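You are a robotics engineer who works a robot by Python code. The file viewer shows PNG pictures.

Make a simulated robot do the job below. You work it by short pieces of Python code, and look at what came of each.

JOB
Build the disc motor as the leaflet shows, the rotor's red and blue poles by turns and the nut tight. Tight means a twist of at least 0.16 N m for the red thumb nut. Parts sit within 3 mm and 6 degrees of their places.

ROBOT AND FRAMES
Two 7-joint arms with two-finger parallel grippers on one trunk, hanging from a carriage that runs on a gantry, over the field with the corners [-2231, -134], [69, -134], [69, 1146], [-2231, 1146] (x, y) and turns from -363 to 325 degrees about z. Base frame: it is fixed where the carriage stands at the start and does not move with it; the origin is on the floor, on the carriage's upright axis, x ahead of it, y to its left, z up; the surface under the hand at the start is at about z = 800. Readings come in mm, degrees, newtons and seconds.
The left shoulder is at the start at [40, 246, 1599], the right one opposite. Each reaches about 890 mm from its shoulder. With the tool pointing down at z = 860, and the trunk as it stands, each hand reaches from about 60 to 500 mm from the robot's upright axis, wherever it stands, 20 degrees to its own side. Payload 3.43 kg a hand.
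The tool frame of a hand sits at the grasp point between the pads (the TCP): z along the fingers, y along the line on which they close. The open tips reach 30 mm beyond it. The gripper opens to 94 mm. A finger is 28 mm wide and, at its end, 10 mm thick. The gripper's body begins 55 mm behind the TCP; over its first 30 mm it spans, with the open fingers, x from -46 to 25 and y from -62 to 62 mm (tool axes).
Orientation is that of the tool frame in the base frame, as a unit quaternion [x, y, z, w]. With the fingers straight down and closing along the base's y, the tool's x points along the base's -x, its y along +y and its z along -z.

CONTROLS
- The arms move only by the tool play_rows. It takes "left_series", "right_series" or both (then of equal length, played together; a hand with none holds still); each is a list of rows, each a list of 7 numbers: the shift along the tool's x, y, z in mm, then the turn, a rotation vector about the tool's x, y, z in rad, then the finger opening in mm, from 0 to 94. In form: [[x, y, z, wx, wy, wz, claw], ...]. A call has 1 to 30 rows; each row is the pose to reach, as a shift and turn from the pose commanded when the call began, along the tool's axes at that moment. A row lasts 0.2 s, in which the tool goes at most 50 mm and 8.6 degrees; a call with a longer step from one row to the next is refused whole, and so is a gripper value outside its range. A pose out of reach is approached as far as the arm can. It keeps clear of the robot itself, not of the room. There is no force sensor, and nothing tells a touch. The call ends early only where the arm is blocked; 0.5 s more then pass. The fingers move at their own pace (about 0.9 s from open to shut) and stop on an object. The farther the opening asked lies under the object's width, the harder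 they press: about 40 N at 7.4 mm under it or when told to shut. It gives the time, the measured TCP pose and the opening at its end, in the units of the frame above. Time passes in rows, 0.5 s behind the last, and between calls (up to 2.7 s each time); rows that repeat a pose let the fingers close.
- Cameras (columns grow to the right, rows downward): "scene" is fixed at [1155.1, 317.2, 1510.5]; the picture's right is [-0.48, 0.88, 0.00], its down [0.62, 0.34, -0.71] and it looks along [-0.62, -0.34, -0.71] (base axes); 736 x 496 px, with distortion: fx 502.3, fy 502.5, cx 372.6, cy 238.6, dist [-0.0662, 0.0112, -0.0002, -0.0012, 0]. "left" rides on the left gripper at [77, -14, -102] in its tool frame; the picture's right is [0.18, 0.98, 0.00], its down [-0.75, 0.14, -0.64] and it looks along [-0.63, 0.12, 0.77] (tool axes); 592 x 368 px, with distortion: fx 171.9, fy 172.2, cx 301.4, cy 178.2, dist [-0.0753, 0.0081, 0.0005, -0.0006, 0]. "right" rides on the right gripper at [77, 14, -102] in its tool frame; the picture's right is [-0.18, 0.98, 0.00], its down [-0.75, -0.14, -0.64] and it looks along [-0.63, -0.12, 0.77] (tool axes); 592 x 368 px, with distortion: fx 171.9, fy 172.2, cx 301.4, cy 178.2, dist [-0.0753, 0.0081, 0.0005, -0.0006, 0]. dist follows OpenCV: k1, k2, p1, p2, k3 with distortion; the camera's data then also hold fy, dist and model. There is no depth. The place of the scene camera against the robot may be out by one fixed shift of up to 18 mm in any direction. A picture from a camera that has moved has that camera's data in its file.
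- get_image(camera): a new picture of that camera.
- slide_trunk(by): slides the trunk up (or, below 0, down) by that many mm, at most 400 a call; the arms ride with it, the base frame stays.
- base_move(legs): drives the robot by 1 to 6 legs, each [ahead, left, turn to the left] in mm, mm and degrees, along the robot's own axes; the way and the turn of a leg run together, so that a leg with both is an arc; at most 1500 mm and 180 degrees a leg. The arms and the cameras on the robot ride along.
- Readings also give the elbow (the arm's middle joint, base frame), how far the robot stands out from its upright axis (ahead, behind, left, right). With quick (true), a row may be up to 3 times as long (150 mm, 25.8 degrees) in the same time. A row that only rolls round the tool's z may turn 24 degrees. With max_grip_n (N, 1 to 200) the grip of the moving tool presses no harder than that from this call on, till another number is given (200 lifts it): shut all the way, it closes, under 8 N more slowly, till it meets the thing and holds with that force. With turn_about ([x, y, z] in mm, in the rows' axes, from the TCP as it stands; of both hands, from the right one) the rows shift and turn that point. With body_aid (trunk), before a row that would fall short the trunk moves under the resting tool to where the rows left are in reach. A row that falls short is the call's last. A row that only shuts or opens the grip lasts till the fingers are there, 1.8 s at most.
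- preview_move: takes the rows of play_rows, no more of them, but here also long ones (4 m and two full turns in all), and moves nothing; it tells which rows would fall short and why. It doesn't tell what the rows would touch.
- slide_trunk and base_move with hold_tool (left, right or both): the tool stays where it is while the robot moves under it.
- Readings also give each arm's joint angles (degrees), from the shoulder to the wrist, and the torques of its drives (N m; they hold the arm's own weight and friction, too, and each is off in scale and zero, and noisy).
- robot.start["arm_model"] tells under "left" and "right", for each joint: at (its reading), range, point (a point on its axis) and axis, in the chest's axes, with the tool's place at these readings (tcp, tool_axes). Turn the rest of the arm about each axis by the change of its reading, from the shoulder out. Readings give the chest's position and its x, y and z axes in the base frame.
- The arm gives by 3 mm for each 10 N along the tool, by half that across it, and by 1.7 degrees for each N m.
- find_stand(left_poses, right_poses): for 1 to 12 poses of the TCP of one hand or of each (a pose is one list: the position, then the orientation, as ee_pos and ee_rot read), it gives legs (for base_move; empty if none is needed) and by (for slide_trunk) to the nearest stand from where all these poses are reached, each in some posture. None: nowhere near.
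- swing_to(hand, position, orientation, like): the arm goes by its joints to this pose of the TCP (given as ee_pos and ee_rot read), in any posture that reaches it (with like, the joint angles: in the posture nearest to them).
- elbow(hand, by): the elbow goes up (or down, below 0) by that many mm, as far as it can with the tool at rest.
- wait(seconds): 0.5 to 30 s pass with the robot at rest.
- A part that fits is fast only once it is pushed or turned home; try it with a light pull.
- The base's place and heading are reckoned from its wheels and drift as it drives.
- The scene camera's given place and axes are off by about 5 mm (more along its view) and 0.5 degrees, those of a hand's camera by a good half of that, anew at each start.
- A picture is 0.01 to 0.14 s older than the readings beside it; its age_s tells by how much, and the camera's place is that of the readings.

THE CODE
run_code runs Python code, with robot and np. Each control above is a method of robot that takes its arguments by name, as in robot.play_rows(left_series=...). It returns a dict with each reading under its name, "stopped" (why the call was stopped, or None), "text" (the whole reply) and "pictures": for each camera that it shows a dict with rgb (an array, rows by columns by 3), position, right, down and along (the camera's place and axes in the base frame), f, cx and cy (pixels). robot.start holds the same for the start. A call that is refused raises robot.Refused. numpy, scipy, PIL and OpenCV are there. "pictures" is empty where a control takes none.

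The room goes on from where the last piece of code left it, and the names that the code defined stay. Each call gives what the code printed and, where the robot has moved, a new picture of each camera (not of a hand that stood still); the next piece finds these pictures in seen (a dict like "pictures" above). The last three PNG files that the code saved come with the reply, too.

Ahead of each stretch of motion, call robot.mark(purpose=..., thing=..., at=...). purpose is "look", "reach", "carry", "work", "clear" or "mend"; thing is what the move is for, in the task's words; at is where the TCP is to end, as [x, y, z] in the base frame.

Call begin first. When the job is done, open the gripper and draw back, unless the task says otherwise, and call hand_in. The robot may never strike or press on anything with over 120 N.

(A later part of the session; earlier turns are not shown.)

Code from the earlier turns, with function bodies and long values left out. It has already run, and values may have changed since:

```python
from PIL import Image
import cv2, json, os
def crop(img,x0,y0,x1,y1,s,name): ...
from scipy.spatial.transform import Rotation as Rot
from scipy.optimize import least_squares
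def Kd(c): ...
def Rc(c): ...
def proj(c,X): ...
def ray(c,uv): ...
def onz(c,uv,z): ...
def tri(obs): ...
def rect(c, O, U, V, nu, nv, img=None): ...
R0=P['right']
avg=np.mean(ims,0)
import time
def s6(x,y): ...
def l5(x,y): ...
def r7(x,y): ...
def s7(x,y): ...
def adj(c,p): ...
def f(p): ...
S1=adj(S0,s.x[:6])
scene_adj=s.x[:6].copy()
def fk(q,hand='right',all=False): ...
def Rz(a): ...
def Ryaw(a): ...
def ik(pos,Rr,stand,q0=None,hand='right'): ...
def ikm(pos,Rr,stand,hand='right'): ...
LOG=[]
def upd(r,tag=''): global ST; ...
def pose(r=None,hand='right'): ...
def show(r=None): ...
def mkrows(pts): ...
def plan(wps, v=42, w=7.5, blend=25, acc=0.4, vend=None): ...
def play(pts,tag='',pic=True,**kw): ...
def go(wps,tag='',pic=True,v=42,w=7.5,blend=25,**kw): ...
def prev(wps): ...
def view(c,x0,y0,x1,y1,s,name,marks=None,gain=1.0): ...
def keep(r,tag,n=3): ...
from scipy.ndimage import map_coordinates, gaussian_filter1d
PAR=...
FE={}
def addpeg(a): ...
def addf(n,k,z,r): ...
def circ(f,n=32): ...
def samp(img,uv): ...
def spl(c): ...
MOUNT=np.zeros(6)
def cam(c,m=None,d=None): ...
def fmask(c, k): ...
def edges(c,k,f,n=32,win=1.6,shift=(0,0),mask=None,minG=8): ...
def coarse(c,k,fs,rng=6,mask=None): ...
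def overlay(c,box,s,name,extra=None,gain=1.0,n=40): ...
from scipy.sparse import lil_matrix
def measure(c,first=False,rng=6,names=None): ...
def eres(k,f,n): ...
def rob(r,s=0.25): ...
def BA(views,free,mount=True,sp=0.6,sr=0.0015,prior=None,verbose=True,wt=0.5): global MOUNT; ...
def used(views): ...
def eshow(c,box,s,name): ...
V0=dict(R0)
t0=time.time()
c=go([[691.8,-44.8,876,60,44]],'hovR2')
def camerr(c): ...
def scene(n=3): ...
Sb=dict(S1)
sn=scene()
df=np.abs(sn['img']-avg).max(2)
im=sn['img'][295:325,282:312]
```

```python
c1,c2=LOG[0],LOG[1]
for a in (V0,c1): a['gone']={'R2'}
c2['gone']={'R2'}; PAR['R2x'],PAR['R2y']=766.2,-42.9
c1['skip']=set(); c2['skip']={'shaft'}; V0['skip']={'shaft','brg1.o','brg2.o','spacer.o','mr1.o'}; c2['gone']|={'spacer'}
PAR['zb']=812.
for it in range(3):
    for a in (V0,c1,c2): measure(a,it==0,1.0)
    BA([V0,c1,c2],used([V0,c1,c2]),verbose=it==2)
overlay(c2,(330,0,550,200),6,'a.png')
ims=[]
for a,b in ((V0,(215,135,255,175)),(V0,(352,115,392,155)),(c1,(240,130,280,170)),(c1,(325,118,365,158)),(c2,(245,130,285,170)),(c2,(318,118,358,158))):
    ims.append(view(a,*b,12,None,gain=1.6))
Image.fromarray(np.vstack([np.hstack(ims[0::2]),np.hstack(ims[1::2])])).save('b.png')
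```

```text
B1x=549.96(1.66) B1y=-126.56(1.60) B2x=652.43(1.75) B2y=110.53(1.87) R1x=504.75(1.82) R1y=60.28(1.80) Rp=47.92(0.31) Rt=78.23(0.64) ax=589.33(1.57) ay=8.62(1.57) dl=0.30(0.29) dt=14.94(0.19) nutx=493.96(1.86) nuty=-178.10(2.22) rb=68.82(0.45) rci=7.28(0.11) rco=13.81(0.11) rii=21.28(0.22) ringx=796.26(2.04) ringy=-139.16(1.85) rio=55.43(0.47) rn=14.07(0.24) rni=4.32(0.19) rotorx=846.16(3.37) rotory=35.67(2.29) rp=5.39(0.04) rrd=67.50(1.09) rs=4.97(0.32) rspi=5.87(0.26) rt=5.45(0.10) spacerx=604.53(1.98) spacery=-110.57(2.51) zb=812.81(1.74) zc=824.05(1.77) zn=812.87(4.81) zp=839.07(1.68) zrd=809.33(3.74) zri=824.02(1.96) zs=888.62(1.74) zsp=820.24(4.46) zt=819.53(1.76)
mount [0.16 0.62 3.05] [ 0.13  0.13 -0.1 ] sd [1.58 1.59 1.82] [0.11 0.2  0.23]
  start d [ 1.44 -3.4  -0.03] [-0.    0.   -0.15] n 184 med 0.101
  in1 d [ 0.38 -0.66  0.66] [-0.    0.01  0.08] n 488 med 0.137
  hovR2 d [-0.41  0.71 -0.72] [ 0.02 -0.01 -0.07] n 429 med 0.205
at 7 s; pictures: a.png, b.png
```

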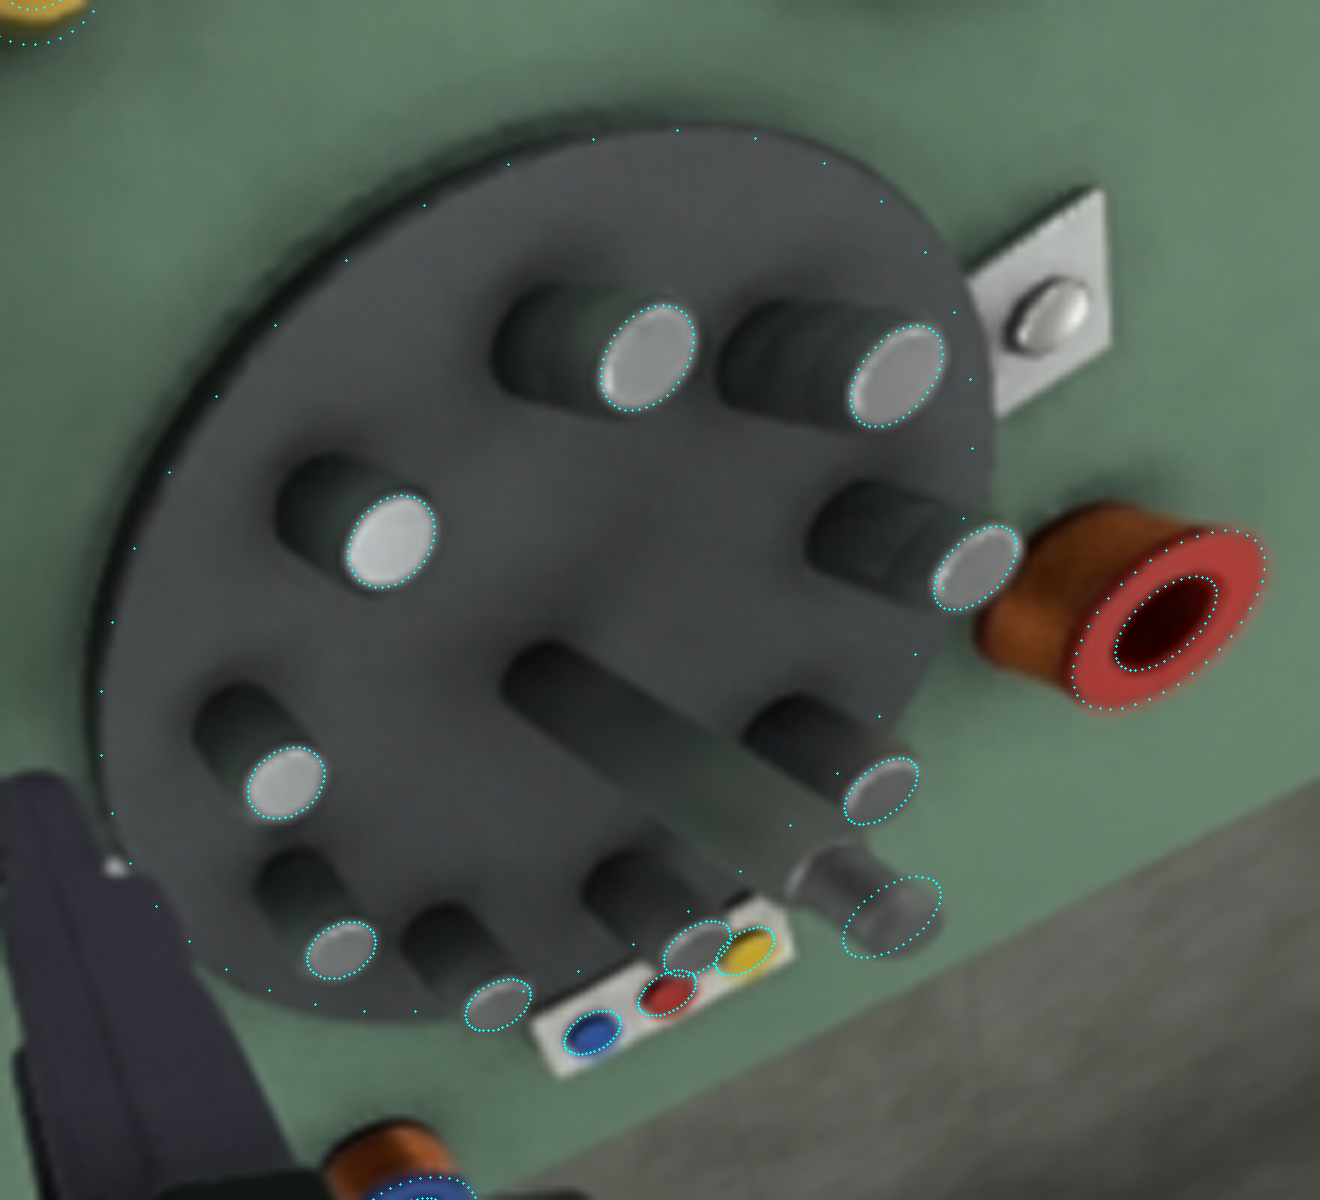

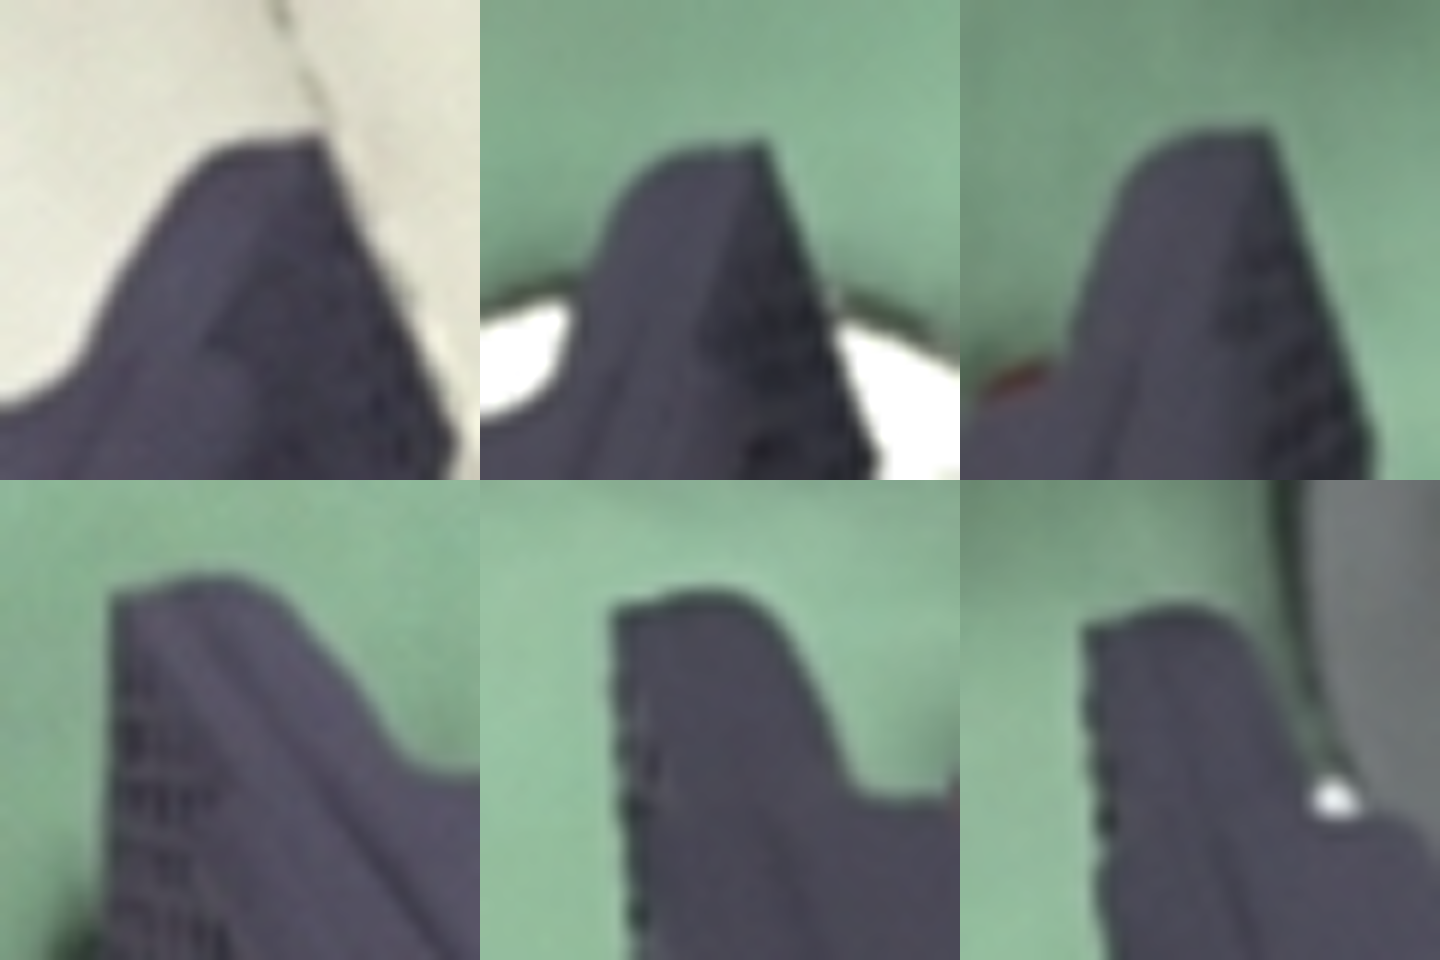

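```python
def z12(b,x,y): return [b[0]+(x+.5)/12-.5,b[1]+(y+.5)/12-.5]
FO=[(94,-1,1,z12((215,135),322,134)),(94,1,1,z12((352,115),108,112)),(50,-1,1,z12((240,130),286,138)),(50,1,1,z12((325,118),129,126)),(44,-1,1,z12((245,130),309,124)),(44,1,1,z12((318,118),120,144)),
(94,-1,-1,z12((215,135),460,440)),(50,-1,-1,z12((240,130),398,465)),(44,-1,-1,z12((245,130),416,440))]
# nominal camera in the tool frame
Mn=Rc(R0)@Rot.from_quat([0,1,0,0]).as_matrix(); print(Mn.round(4))
al=np.array([-77,-14,120.]); rt=np.array([-14,77,0.]); rt/=np.linalg.norm(rt); al=np.array([-0.6317,-0.1184,0.766]); rt=np.array([-0.1843,0.9829,0]); Mn=np.array([rt,np.cross(al,rt),al])
TC={k:R0[k] for k in('f','fy','cx','cy','dist')}; TC['position']=np.array([77,14,-102.]); TC['right'],TC['down'],TC['along']=Mn
for m in (np.zeros(6),np.r_[0,0,0,MOUNT[3:]],MOUNT):
    k=cam(TC,m)
    f=lambda p: np.concatenate([proj(k,[p[0]+sx*p[3],p[1]+sy*(g/2+p[4]),p[2]])[0]-uv for g,sy,sx,uv in FO])
    s=least_squares(f,[0,0,30,13,0]); print(k['position'].round(2),s.x.round(2),s.fun.round(1))
```

```text
[[-1.840e-01  9.829e-01  2.000e-04]
 [-7.530e-01 -1.408e-01 -6.428e-01]
 [-6.318e-01 -1.184e-01  7.661e-01]]
[  77.   14. -102.] [ 1.4   0.03 28.26 14.31  3.51] [-0.5 -0.6  0.3  0.4  1.8 -0.5 -2.1  0.7 -1.7  0.1  2.  -0.1 -0.2 -0.2
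  2.  -0.8 -1.5  0.9]
[  77.   14. -102.] [ 1.58  0.38 28.47 14.35  3.5 ] [-0.5 -0.8  0.2  0.6  1.8 -0.6 -2.   0.8 -1.7  0.   2.  -0.1 -0.3 -0.2
  1.9 -0.7 -1.5  0.9]
[  74.58   13.71 -100.06] [-0.84  0.09 30.41 14.35  3.5 ] [-0.5 -0.8  0.2  0.6  1.8 -0.6 -2.   0.8 -1.7  0.   2.  -0.1 -0.3 -0.2
  1.9 -0.7 -1.5  0.9]
at 7 s; pictures: none, as the robot has not moved
```

```python
FO=[({50:55.6,44:43.9,94:94.0}[g],a,b,uv) for g,a,b,uv in FO]; c1['gap']=55.6
for m in (np.zeros(6),np.r_[0,0,0,MOUNT[3:]],MOUNT):
    k=cam(TC,m)
    f=lambda p: np.concatenate([proj(k,[p[0]+sx*p[3],p[1]+sy*(g/2+p[4]),p[2]])[0]-uv for g,sy,sx,uv in FO])
    s=least_squares(f,[0,0,30,13,0]); print(k['position'].round(2),s.x.round(2),s.fun.round(1))
    f2=lambda p:f(np.r_[p,0])
    s=least_squares(f2,[0,0,30,13]); print('   ',s.x.round(2),s.fun.round(1))
```

```text
[  77.   14. -102.] [ 4.9   0.67 22.23 13.65  0.98] [-0.3 -0.7  0.   0.5 -0.1 -0.1  0.   0.4 -0.  -0.2  0.2  0.2  0.  -0.2
  0.3 -0.5  0.   0.6]
    [ 6.83  1.   18.91 13.29] [-0.7 -0.6  0.4  0.4  0.1 -0.2 -0.3  0.5  0.4 -0.3 -0.4  0.2 -0.3 -0.2
  0.5 -0.5  0.4  0.6]
[  77.   14. -102.] [ 5.07  1.01 22.43 13.68  0.97] [-0.3 -0.8 -0.   0.6 -0.1 -0.2  0.   0.5 -0.  -0.3  0.2  0.2 -0.1 -0.3
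  0.2 -0.5 -0.   0.7]
    [ 6.98  1.32 19.14 13.32] [-0.7 -0.8  0.4  0.6  0.2 -0.3 -0.3  0.5  0.4 -0.4 -0.3  0.3 -0.4 -0.2
  0.4 -0.5  0.4  0.6]
[  74.58   13.71 -100.06] [ 2.65  0.72 24.37 13.68  0.97] [-0.3 -0.8 -0.   0.6 -0.1 -0.2  0.   0.5 -0.  -0.3  0.2  0.2 -0.1 -0.3
  0.2 -0.5 -0.   0.7]
    [ 4.55  1.03 21.08 13.32] [-0.7 -0.8  0.4  0.6  0.2 -0.3 -0.3  0.5  0.4 -0.4 -0.3  0.3 -0.4 -0.2
  0.4 -0.5  0.4  0.6]
at 7 s; pictures: none, as the robot has not moved
```

```python
robot.mark(purpose='reach',thing='red coil',at=[766,-43,841])
r=upd(robot.slide_trunk(by=-55,hold_tool='right')); show()
prev([[766,-44,868,60,44],[766,-44,838,60,44]])
c=go([[766,-44,872,60,44]],'hovR2b')
print([camerr(a) for a in LOG])
measure(c,True,4)
overlay(c,(220,0,520,200),5,'a.png')
```

```text
t 8.9 tcp [691.8 -45.5 876.6] yaw/tilt [59.75  0.21  0.14] gap 43.7 q [10.5, 9.3, 32.8, 70.6, -21.6, -84.2, -39.2] tq [9.97, 7.12, -0.32, 7.22, 0.0, 0.29, 0.29] elbow [340.0, -65.5, 1130.9] chest [61.6, 130.2, 1453.6]
every row is in reach
hovR2b t 10.2 cmd [766. -44. 872.] 60.0 err [ 2.1 -2.8 -0.9] [ 0.14  0.21 -0.25] gap 43.7 q [25, 19, 26, 46, -18, -76, -41] tq [12.71, 7.32, 0.84, 7.18, -0.04, 0.15, 0.32] cz 1453.6
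[array([-1.97, -0.56,  0.1 ]), array([-1.48, -1.52, -0.4 ]), array([ 1.02, -1.82, -0.5 ])]
at 10 s; pictures: scene, right, left, a.png
```

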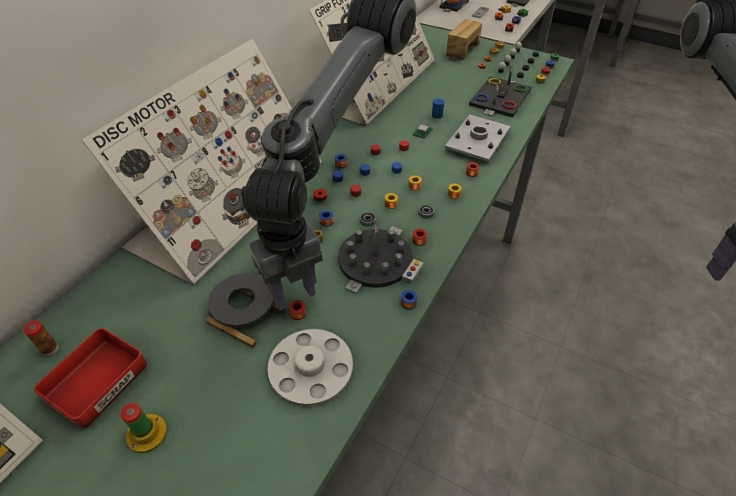

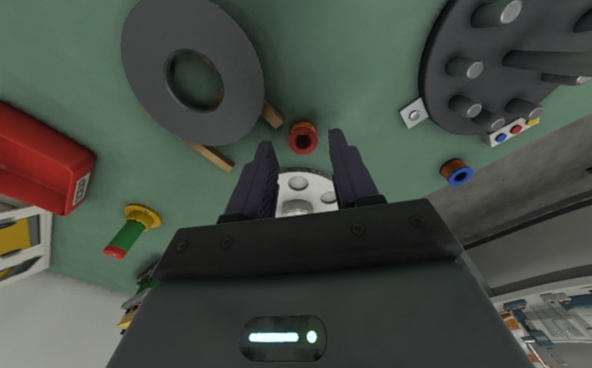

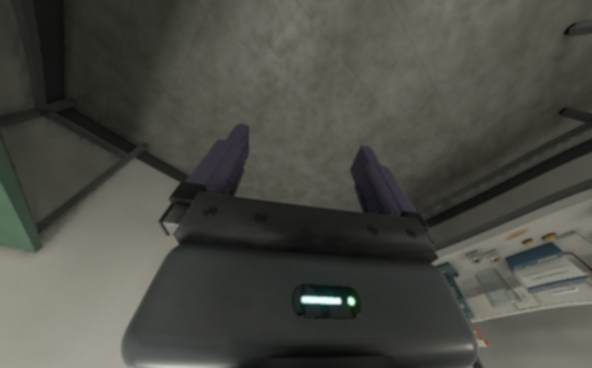

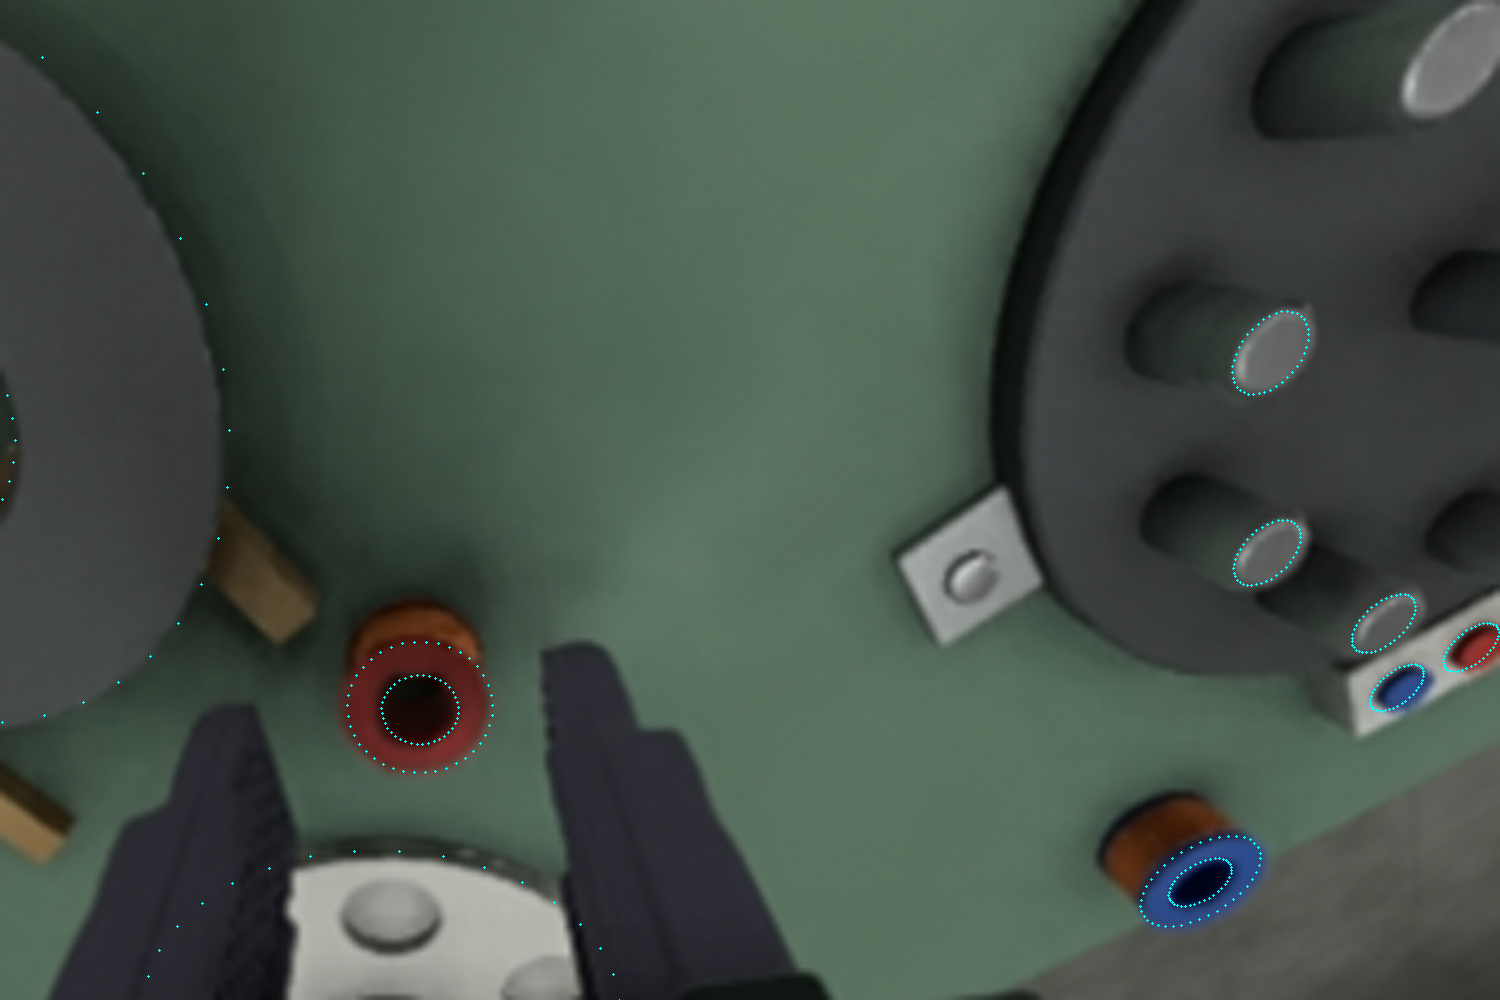

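```python
def edges(c,k,f,n=32,win=1.6,shift=(0,0),mask=None,minG=8):
    X=circ(f,n); q=(X-k['position'])@Rc(k).T
    vis=(q[:,2]>20)&(np.hypot(q[:,0],q[:,1])<2.0*q[:,2]); vis&=np.roll(vis,1)&np.roll(vis,-1)
    if vis.sum()<5: return None
    uv=np.clip(np.nan_to_num(proj(k,X)),-2000,2000)+shift; tg=np.roll(uv,-1,0)-np.roll(uv,1,0); nr=np.c_[tg[:,1],-tg[:,0]]; nr/=np.linalg.norm(nr,axis=1,keepdims=True)+1e-9
    uo=np.clip(np.nan_to_num(proj(k,circ((f[0],f[1],f[2],f[3]+0.5),n))),-2000,2000)+shift
    nr*=np.sign((nr*(uo-uv)).sum(1))[:,None]
    ok=vis&(uv[:,0]>4)&(uv[:,0]<c['img'].shape[1]-5)&(uv[:,1]>4)&(uv[:,1]<c['img'].shape[0]-5)
    if mask is not None: ok&=mask[np.clip(uv[:,1].round().astype(int),0,367),np.clip(uv[:,0].round().astype(int),0,591)]==0
    if ok.sum()<5: return None
    s=np.arange(-win-1.2,win+1.21,0.1)
    pr=samp(spl(c),uv[:,None]+nr[:,None]*s[None,:,None])
    G=np.linalg.norm(gaussian_filter1d(pr,3,axis=1,order=1,mode='nearest'),axis=2)*10
    Gm=G.copy(); Gm[:,np.abs(s)>win]=0
    j=np.argmax(Gm,1); i=np.arange(n); g0=G[i,j]
    ok&=(g0>minG)&(np.abs(s[j])<win-0.11)
    a,b=G[i,np.maximum(j-1,0)],G[i,np.minimum(j+1,len(s)-1)]
    off=s[j]+0.1*0.5*(a-b)/np.minimum(a-2*g0+b,-1e-6)
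    return dict(uv=(uv+nr*off[:,None])[ok],g=g0[ok],off=off[ok],frac=ok.mean(),idx=i[ok])
def overlay(c,box,s,name,extra=None,gain=1.0,n=40):
    k=cam(c); m=[]
    fs=[fn(PAR) for nm,fn in FE.items() if nm.split('.')[0] not in c.get('gone',set()) and nm not in c.get('skip',set())]+list(extra or [])
    for f in fs:
        X=circ(f,n if f[3]<40 else 150); q=(X-k['position'])@Rc(k).T; vis=(q[:,2]>20)&(np.hypot(q[:,0],q[:,1])<2.0*q[:,2])
        if vis.any(): m.append(proj(k,X[vis]))
    return view(c,*box,s,name,np.vstack(m),gain)
PAR.update(fz=27.,fw=14.,fg=1.)
def fres(Pd,m):
    k=cam(TC,m); X=[[sx*Pd['fw'],sy*(g/2+Pd['fg']),Pd['fz']] for g,sy,sx,uv in FO]
    return np.r_[((proj(k,X)-np.array([a[3] for a in FO]))/0.6).ravel(),(Pd['fz']-28)/2,(Pd['fg']-0.5)/0.7]
import inspect
def BA(views,free,mount=True,sp=0.8,sr=0.002,prior=None,verbose=True,wt=0.5,extra=None):
    global MOUNT
    free=list(free)+(['fz','fw','fg'] if mount else []); nf=len(free); p0=np.array([PAR[k] for k in free])
    x0=np.r_[p0,MOUNT,np.concatenate([c.get('d',np.zeros(6)) for c in views])]
    sig=np.array([(prior or {}).get(k,10.) for k in free]); m0=MOUNT.copy()
    def vres(c,Pd,m,d):
        k=cam(c,m,d); k['M']=np.array([k['right'],k['down'],k['along']])
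        r=[wt*rob(eres(k,FE[n](Pd),e['n'])) for n,e in c['E'].items()]
        s=c.get('sig',np.r_[[sp]*3,[sr]*3])
        return np.concatenate(r+[d/s])
    def split(x):
        Pd=dict(PAR); Pd.update(zip(free,x[:nf])); return Pd,x[nf:nf+6],x[nf+6:].reshape(-1,6)
    def tail(x):
        Pd,m,D=split(x)
        return np.concatenate([(x[:nf]-p0)/sig,(np.r_[m/np.r_[[3.]*3,[0.005]*3],fres(Pd,m)] if mount else (m-m0)*1e4)]+([extra(Pd)] if extra else []))
    def f(x):
        Pd,m,D=split(x)
        return np.concatenate([vres(c,Pd,m,d) for c,d in zip(views,D)]+[tail(x)])
    lens=[sum(len(e['n']) for e in c['E'].values())+6 for c in views]
    Sp=np.zeros((sum(lens)+len(tail(x0)),len(x0)),bool); i=0
    for j,l in enumerate(lens): Sp[i:i+l,:nf+6]=1; Sp[i:i+l,nf+6+6*j:nf+12+6*j]=1; i+=l
    Sp[i:,:nf+6]=1
    x=x0.copy(); lam=1e-4; r=f(x); act=np.ones(len(x),bool); act[nf:nf+6]=mount
    for it in range(14):
        J=np.zeros((len(r),len(x)))
        for j in range(nf+(6 if mount else 0)):
            x2=x.copy(); x2[j]+=1e-5; J[:,j]=(f(x2)-r)/1e-5
        for j in range(6):
            x2=x.copy(); x2[nf+6+j::6]+=1e-5; dr=(f(x2)-r)/1e-5; J[:,nf+6+j::6]=dr[:,None]*Sp[:,nf+6+j::6]
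        J=J[:,act]; H=J.T@J; g=J.T@r
        for tr in range(8):
            dx=np.zeros(len(x)); dx[act]=-np.linalg.solve(H+lam*np.diag(np.diag(H))*1e-2,g); r2=f(x+dx)
            if r2@r2<r@r: break
            lam*=10
        gain=r@r-r2@r2
        if gain>0: x=x+dx;r=r2;lam/=5
        if gain<0.03: break
    Pd,m,D=split(x); PAR.update(Pd); MOUNT=m.copy()
    for c,d in zip(views,D): c['d']=d.copy()
    sd=np.zeros(len(x)); sd[act]=np.sqrt(np.diag(np.linalg.inv(H)))
    if verbose:
        print(' '.join('%s=%.2f(%.2f)'%(k,PAR[k],s) for k,s in zip(free,sd)))
        if mount: print('mount',MOUNT[:3].round(2),np.degrees(MOUNT[3:]).round(2),'sd',sd[nf:nf+3].round(2),np.degrees(sd[nf+3:nf+6]).round(2),'cam in tool',cam(TC)['position'].round(2))
        for c in views:
            k=cam(c); rr=np.concatenate([eres(k,FE[n](PAR),e['n']) for n,e in c['E'].items()]+[[0]])
            print(' ',c['tag'],'d',c['d'][:3].round(2),np.degrees(c['d'][3:]).round(2),'n',len(rr),'med',np.median(np.abs(rr)).round(3),'tcp-cmd',(tool(c)[0]-c['cp']).round(2) if 'cp' in c else '',np.degrees(Rot.from_matrix(tool(c)[1]@Ryaw(c['cyaw']).T).as_rotvec()).round(2))
def tool(c):
    k=cam(c,np.zeros(6)); Rt=Rc(k).T@Rc(TC)
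    return k['position']-Rt@TC['position'],Rt
def intool(c,X):
    p,Rt=tool(c); return Rt.T@(np.array(X[:3])-p)
c3=LOG[2]; c3['skip']={'shaft'}; PAR.update(rb=70.,zb=812.,rs=3.)
c1['skip']={'shaft'}
VS=[V0,c1,c2,c3]
for it in range(3):
    for a in VS: measure(a,it==0,1.0)
    BA(VS,used(VS),verbose=it==2)
print('R2 in tool',intool(c3,FE['R2.i'](PAR)))
overlay(c3,(280,0,592,200),5,'a.png')
overlay(c2,(330,0,550,200),6,'b.png')
```

```text
B1x=551.94(1.22) B1y=-124.61(1.07) B2x=654.93(0.94) B2y=111.33(1.54) R1x=507.77(1.38) R1y=61.70(1.43) R2x=767.04(0.97) R2y=-43.05(0.84) Rp=47.73(0.31) Rt=77.98(0.57) ax=591.69(0.92) ay=10.11(1.06) dl=0.06(0.21) dt=14.93(0.15) nutx=495.90(1.53) nuty=-176.03(3.17) rb=69.59(0.45) rci=7.31(0.09) rco=13.78(0.10) rii=21.57(0.18) ringx=798.47(1.19) ringy=-138.33(0.91) rio=55.64(0.39) rn=13.99(0.36) rni=4.32(0.21) rotorx=847.01(6.22) rotory=35.62(3.09) rp=5.39(0.04) rrd=67.16(2.24) rspi=5.91(0.28) rt=5.36(0.08) spacerx=606.09(2.67) spacery=-109.37(4.21) zb=815.50(2.04) zc=824.01(2.04) zn=813.53(9.57) zp=838.83(1.97) zrd=809.95(7.15) zri=822.41(2.05) zsp=821.23(8.81) zt=819.07(2.05) fz=26.57(1.61) fw=13.67(0.26) fg=1.18(0.37)
mount [0.28 1.77 5.67] [ 0.23 -0.04  0.12] sd [0.37 1.02 1.64] [0.09 0.15 0.16] cam in tool [ 72.03  13.35 -98.79]
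  start d [ 1.18 -0.64 -0.  ] [ 0.    0.   -0.05] n 185 med 0.102 tcp-cmd  [-0.01  0.01 -0.03]
  in1 d [ 0.72 -0.7   0.99] [-0.02 -0.04  0.18] n 491 med 0.167 tcp-cmd [-1.75 -1.45  0.71] [-0.15  0.24  0.08]
  hovR2 d [-0.17  0.57 -0.23] [ 0.02 -0.02 -0.03] n 451 med 0.185 tcp-cmd [-1.58 -1.   -0.63] [ 0.11  0.12 -0.27]
  hovR2b d [-0.56  0.15 -0.75] [-0.02  0.05 -0.12] n 365 med 0.196 tcp-cmd [ 0.17 -1.8  -1.48] [ 0.04  0.31 -0.24]
R2 in tool [-2.91408413  0.40994622 46.50378914]
at 10 s; pictures: a.png, b.png
```

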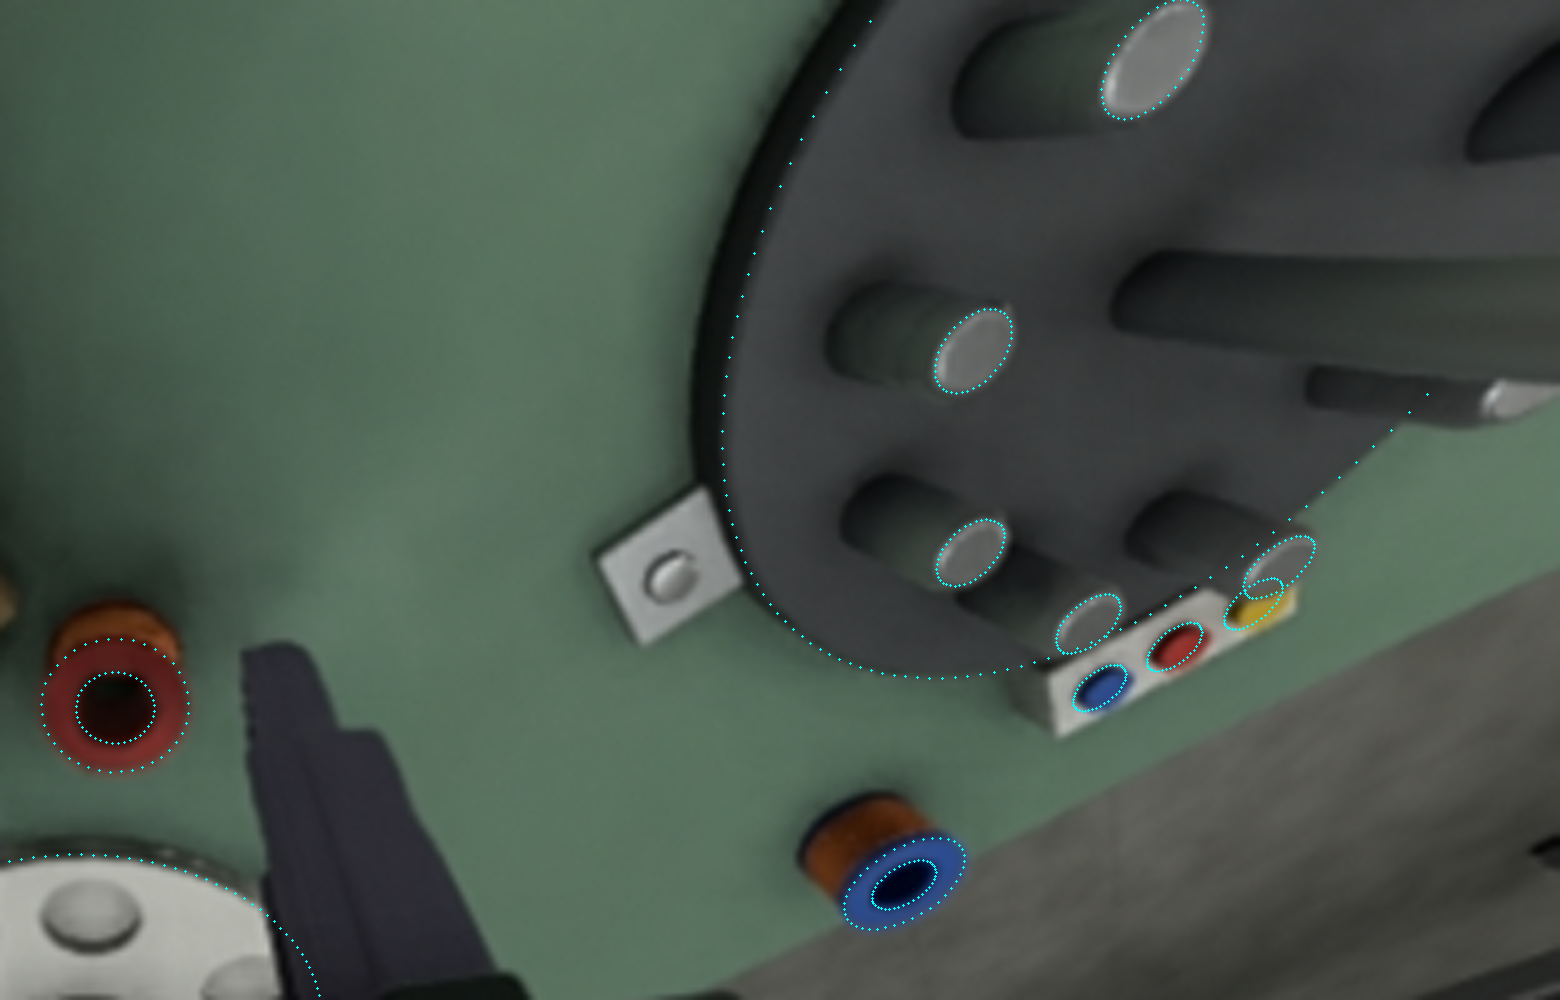

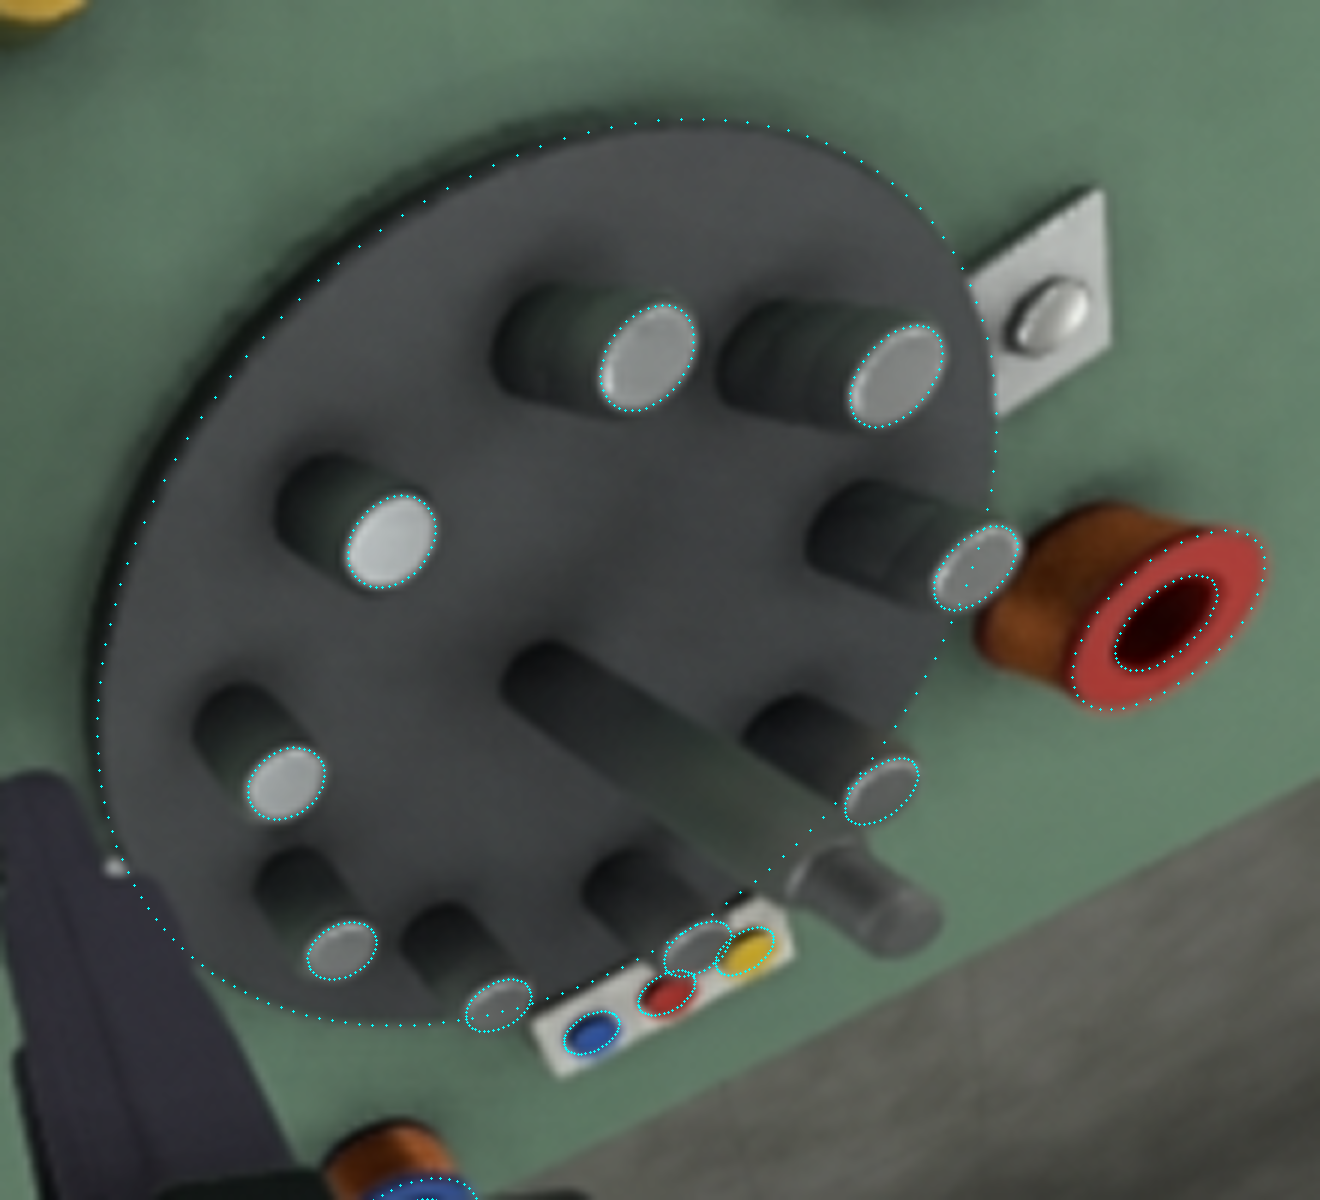

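```python
def goal_for(c,X,want):
    # commanded position that puts world point X at tool place 'want' (same yaw), corrected by this view
    p,Rt=tool(c); return c['cp']+(np.array(X[:3])-Rt@np.array(want,float)-p)
g=goal_for(c3,FE['R2.i'](PAR),[0,0,17]); print(g)
pts=list(plan([[g[0],g[1],g[2]+12,60,44],[g[0],g[1],g[2],60,44]],v=20,blend=8))
pts.append([*g,60,23])
c4=play(pts,'gripR2')
print(camerr(c4))
view(c4,240,100,370,210,10,'a.png',gain=1.4)
```

```text
[766.95605253 -41.25387237 842.49274221]
gripR2 t 12.1 cmd [767.  -41.3 842.5] 60.0 err [ 0.1 -1.6 -1.2] [ 0.14  0.21 -0.25] gap 26.3 q [28, 20, 23, 36, -15, -69, -43] tq [13.32, 7.75, 0.53, 6.84, 0.03, 0.17, 0.2] cz 1453.6
[-0.93 -1.46 -2.49]
at 12 s; pictures: scene, right, a.png
```

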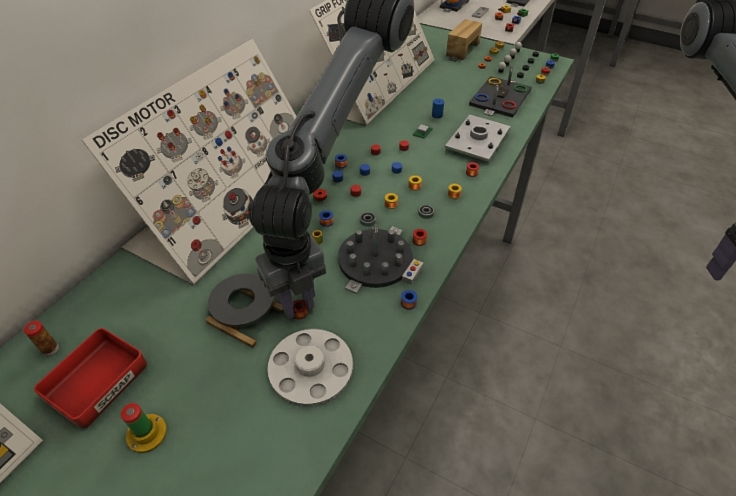

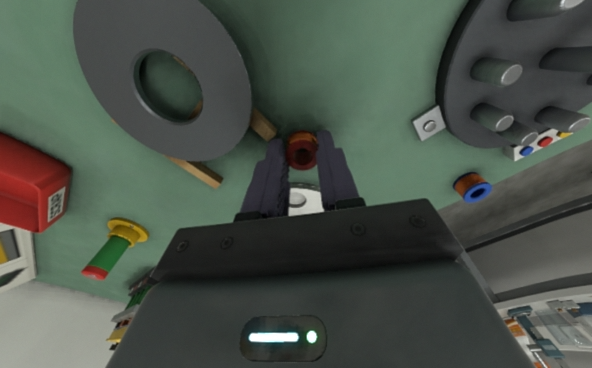

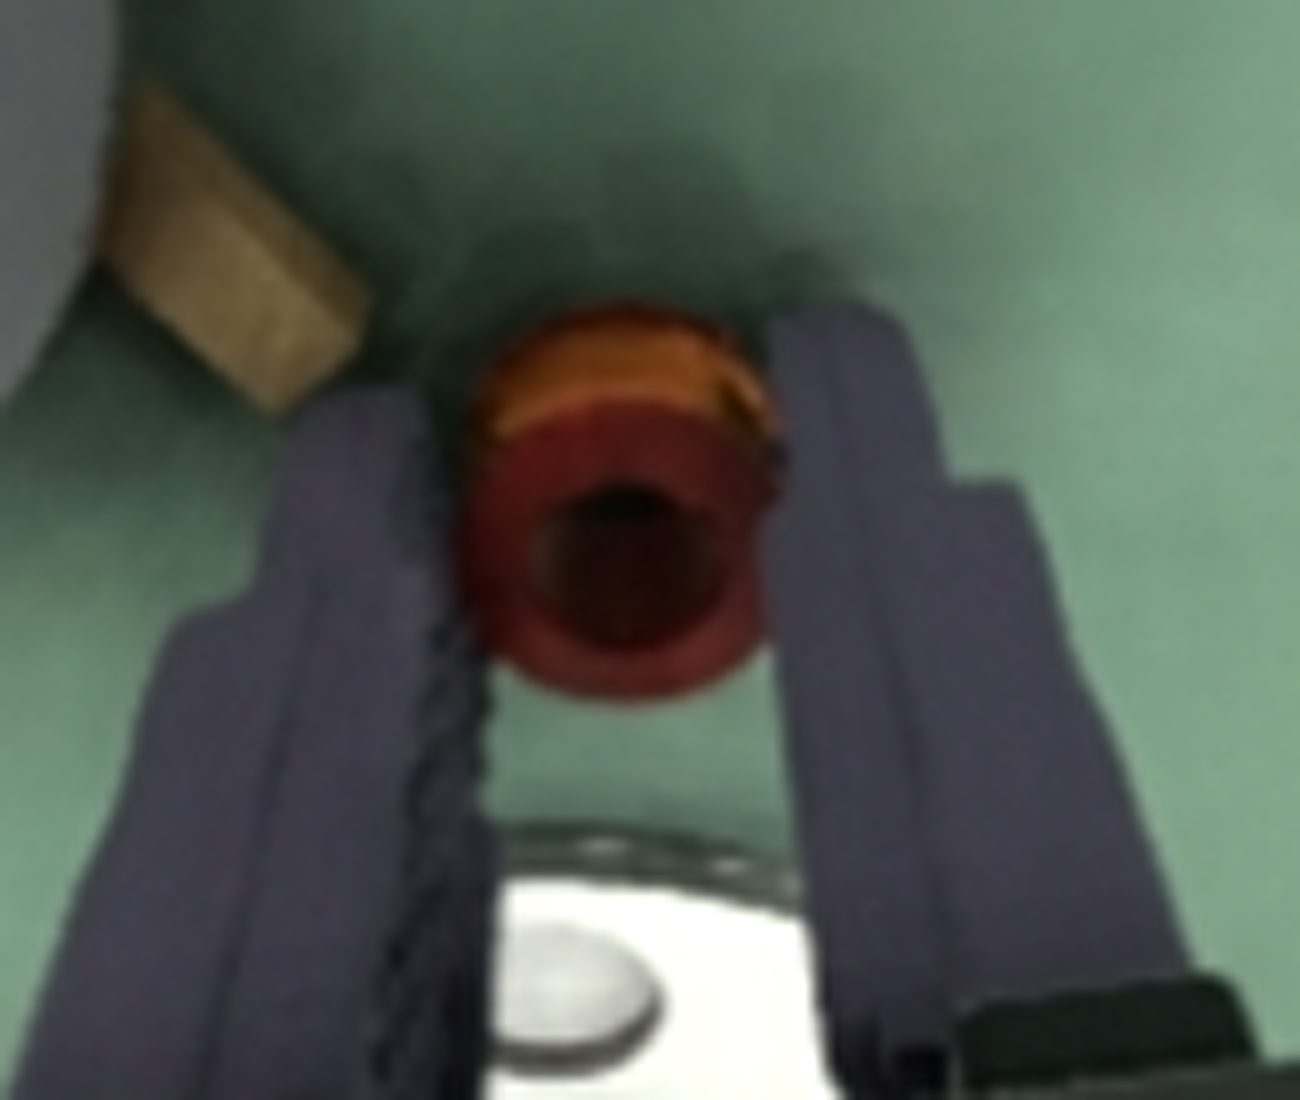

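```python
def padmask(c,inset=0.5):
    m=np.zeros((368,592),np.uint8); g=c['gap']/2; k=cam(TC)
    for sgn in(-1,1):
        X=np.array([[x,sgn*y,z] for x in(-15,15) for y in(g-inset,g+20) for z in(-55,29)])
        if sgn<0: X=X[(X[:,0]>0)|(X[:,1]<-g-5)]
        cv2.fillConvexPoly(m,cv2.convexHull(np.round(proj(k,X)).astype(np.int32)),1)
    return m
def norm_pts(c,uv):
    K,d=Kd(c); return np.c_[cv2.undistortPointsIter(np.ascontiguousarray(uv).reshape(-1,1,2),K,d,None,None,(3,100,1e-10)).reshape(-1,2),np.ones(len(uv))]
def inhand(c,circs,x0,zs=0.5,name=None,rng=3,box=(262,115,342,195),freer=False,minG=3,n=48):
    # circs: (dz, r, arc) in the tool frame; arc: range of angles used (deg) or None
    k=cam(TC); x=np.array(x0,float); mk=padmask(c,1.2)
    fs=lambda x:[(x[0],x[1],x[2]+dz,r) for dz,r,arc in circs]
    sh=coarse(c,k,fs(x),rng,mk) if rng else np.zeros(2)
    for it in range(3):
        E=[]
        for f,(dz,r,arc) in zip(fs(x),circs):
            e=edges(c,k,f,n,win=1.8 if it==0 else 1.2,shift=sh if it==0 else np.zeros(2),mask=mk,minG=minG)
            if e is None: E.append(np.zeros((0,2))); continue
            a=e['idx']*360/n; ok=np.ones(len(a),bool) if arc is None else np.any([((a-lo)%360)<=(hi-lo) for lo,hi in arc],0)
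            E.append(e['uv'][ok])
        N=[norm_pts(c,e) if len(e) else np.zeros((0,3)) for e in E]
        def f(p):
            return np.r_[np.concatenate([0.5*rob(eres(k,(ff[0],ff[1],ff[2],ff[3]+p[3+j]),nn)) for j,(ff,nn) in enumerate(zip(fs(p),N))]),(p[2]-x0[2])/zs,p[3:]/(1. if freer else 0.08)]
        s=least_squares(f,np.r_[x,np.zeros(len(circs))]); x=s.x[:3]
    med=[round(float(np.median(np.abs(eres(k,ff,nn)))),2) if len(nn) else None for ff,nn in zip(fs(x),N)]
    print('in hand',x.round(2),'dr',s.x[3:].round(2),'n',[len(a) for a in N],'med',med)
    if name:
        im=view(c,*box,10,None,np.vstack([proj(k,circ(ff,48)) for ff in fs(x)]),gain=1.5); im2=view(c,*box,10,None,np.vstack(E),gain=1.5)
        Image.fromarray(np.hstack([im,im2])).save(name)
    return x
c4['gone']={'R2'}; c4['skip']={'shaft'}
VS=[V0,c1,c2,c3,c4]
measure(c4,True,3)
for it in range(2):
    BA(VS,used(VS),verbose=it==1); measure(c4)
e=intool(c4,FE['R2.i'](PAR)); print('expected',e)
COIL=lambda:[(0,PAR['rci'],None),(0,PAR['rco'],[(-60,60),(120,240)])]
h=inhand(c4,COIL(),e,0.3,'a.png'); inhand(c4,COIL(),e,10)
```

```text
B1x=551.50(1.19) B1y=-124.77(1.06) B2x=654.95(0.91) B2y=112.35(1.43) R1x=507.01(1.32) R1y=62.37(1.37) R2x=767.80(0.85) R2y=-42.88(0.80) Rp=48.02(0.28) Rt=78.47(0.51) ax=591.39(0.89) ay=10.56(1.02) dl=0.08(0.20) dt=15.06(0.14) nutx=495.28(1.48) nuty=-176.68(3.16) rb=70.01(0.41) rci=7.34(0.09) rco=13.86(0.09) rii=21.71(0.15) ringx=799.64(1.03) ringy=-138.71(0.84) rio=56.03(0.35) rn=14.00(0.36) rni=4.32(0.21) rotorx=847.05(6.22) rotory=35.80(3.08) rp=5.45(0.04) rrd=67.19(2.24) rspi=5.92(0.28) rt=5.39(0.08) spacerx=605.61(2.65) spacery=-109.84(4.21) zb=814.21(1.95) zc=822.87(1.95) zn=813.32(9.57) zp=837.73(1.90) zrd=810.06(7.15) zri=820.93(1.96) zsp=820.88(8.81) zt=817.78(1.95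) fz=26.52(1.61) fw=13.67(0.26) fg=1.18(0.37)
mount [0.19 1.77 5.6 ] [ 0.22 -0.    0.12] sd [0.36 1.02 1.64] [0.08 0.14 0.16] cam in tool [ 72.1   13.27 -98.84]
  start d [ 0.48 -1.53  0.07] [ 0.    0.   -0.06] n 185 med 0.105 tcp-cmd  [-0.01  0.01 -0.04]
  in1 d [ 0.74 -0.58  1.02] [-0.03 -0.05  0.19] n 491 med 0.172 tcp-cmd [-1.73 -1.34  0.73] [-0.17  0.23  0.09]
  hovR2 d [-0.13  0.42 -0.64] [ 0.01 -0.02 -0.02] n 451 med 0.197 tcp-cmd [-1.54 -1.17 -1.05] [ 0.09  0.12 -0.27]
  hovR2b d [-0.06  0.02 -1.19] [-0.03  0.03 -0.1 ] n 365 med 0.199 tcp-cmd [ 0.68 -1.93 -1.91] [ 0.04  0.29 -0.22]
  gripR2 d [-0.54  0.17  0.79] [ 0.05  0.02 -0.04] n 230 med 0.224 tcp-cmd [-1.53 -1.38 -1.78] [ 0.07  0.17 -0.24]
expected [-0.9890908  -2.22520624 17.83316611]
in hand [-0.9   1.32 17.81] dr [-0.02  0.02] n [32, 24] med [0.29, 0.55]
in hand [ 1.51  1.42 13.76] dr [-0.01  0.01] n [36, 26] med [0.46, 0.45]
at 12 s; pictures: a.png
```

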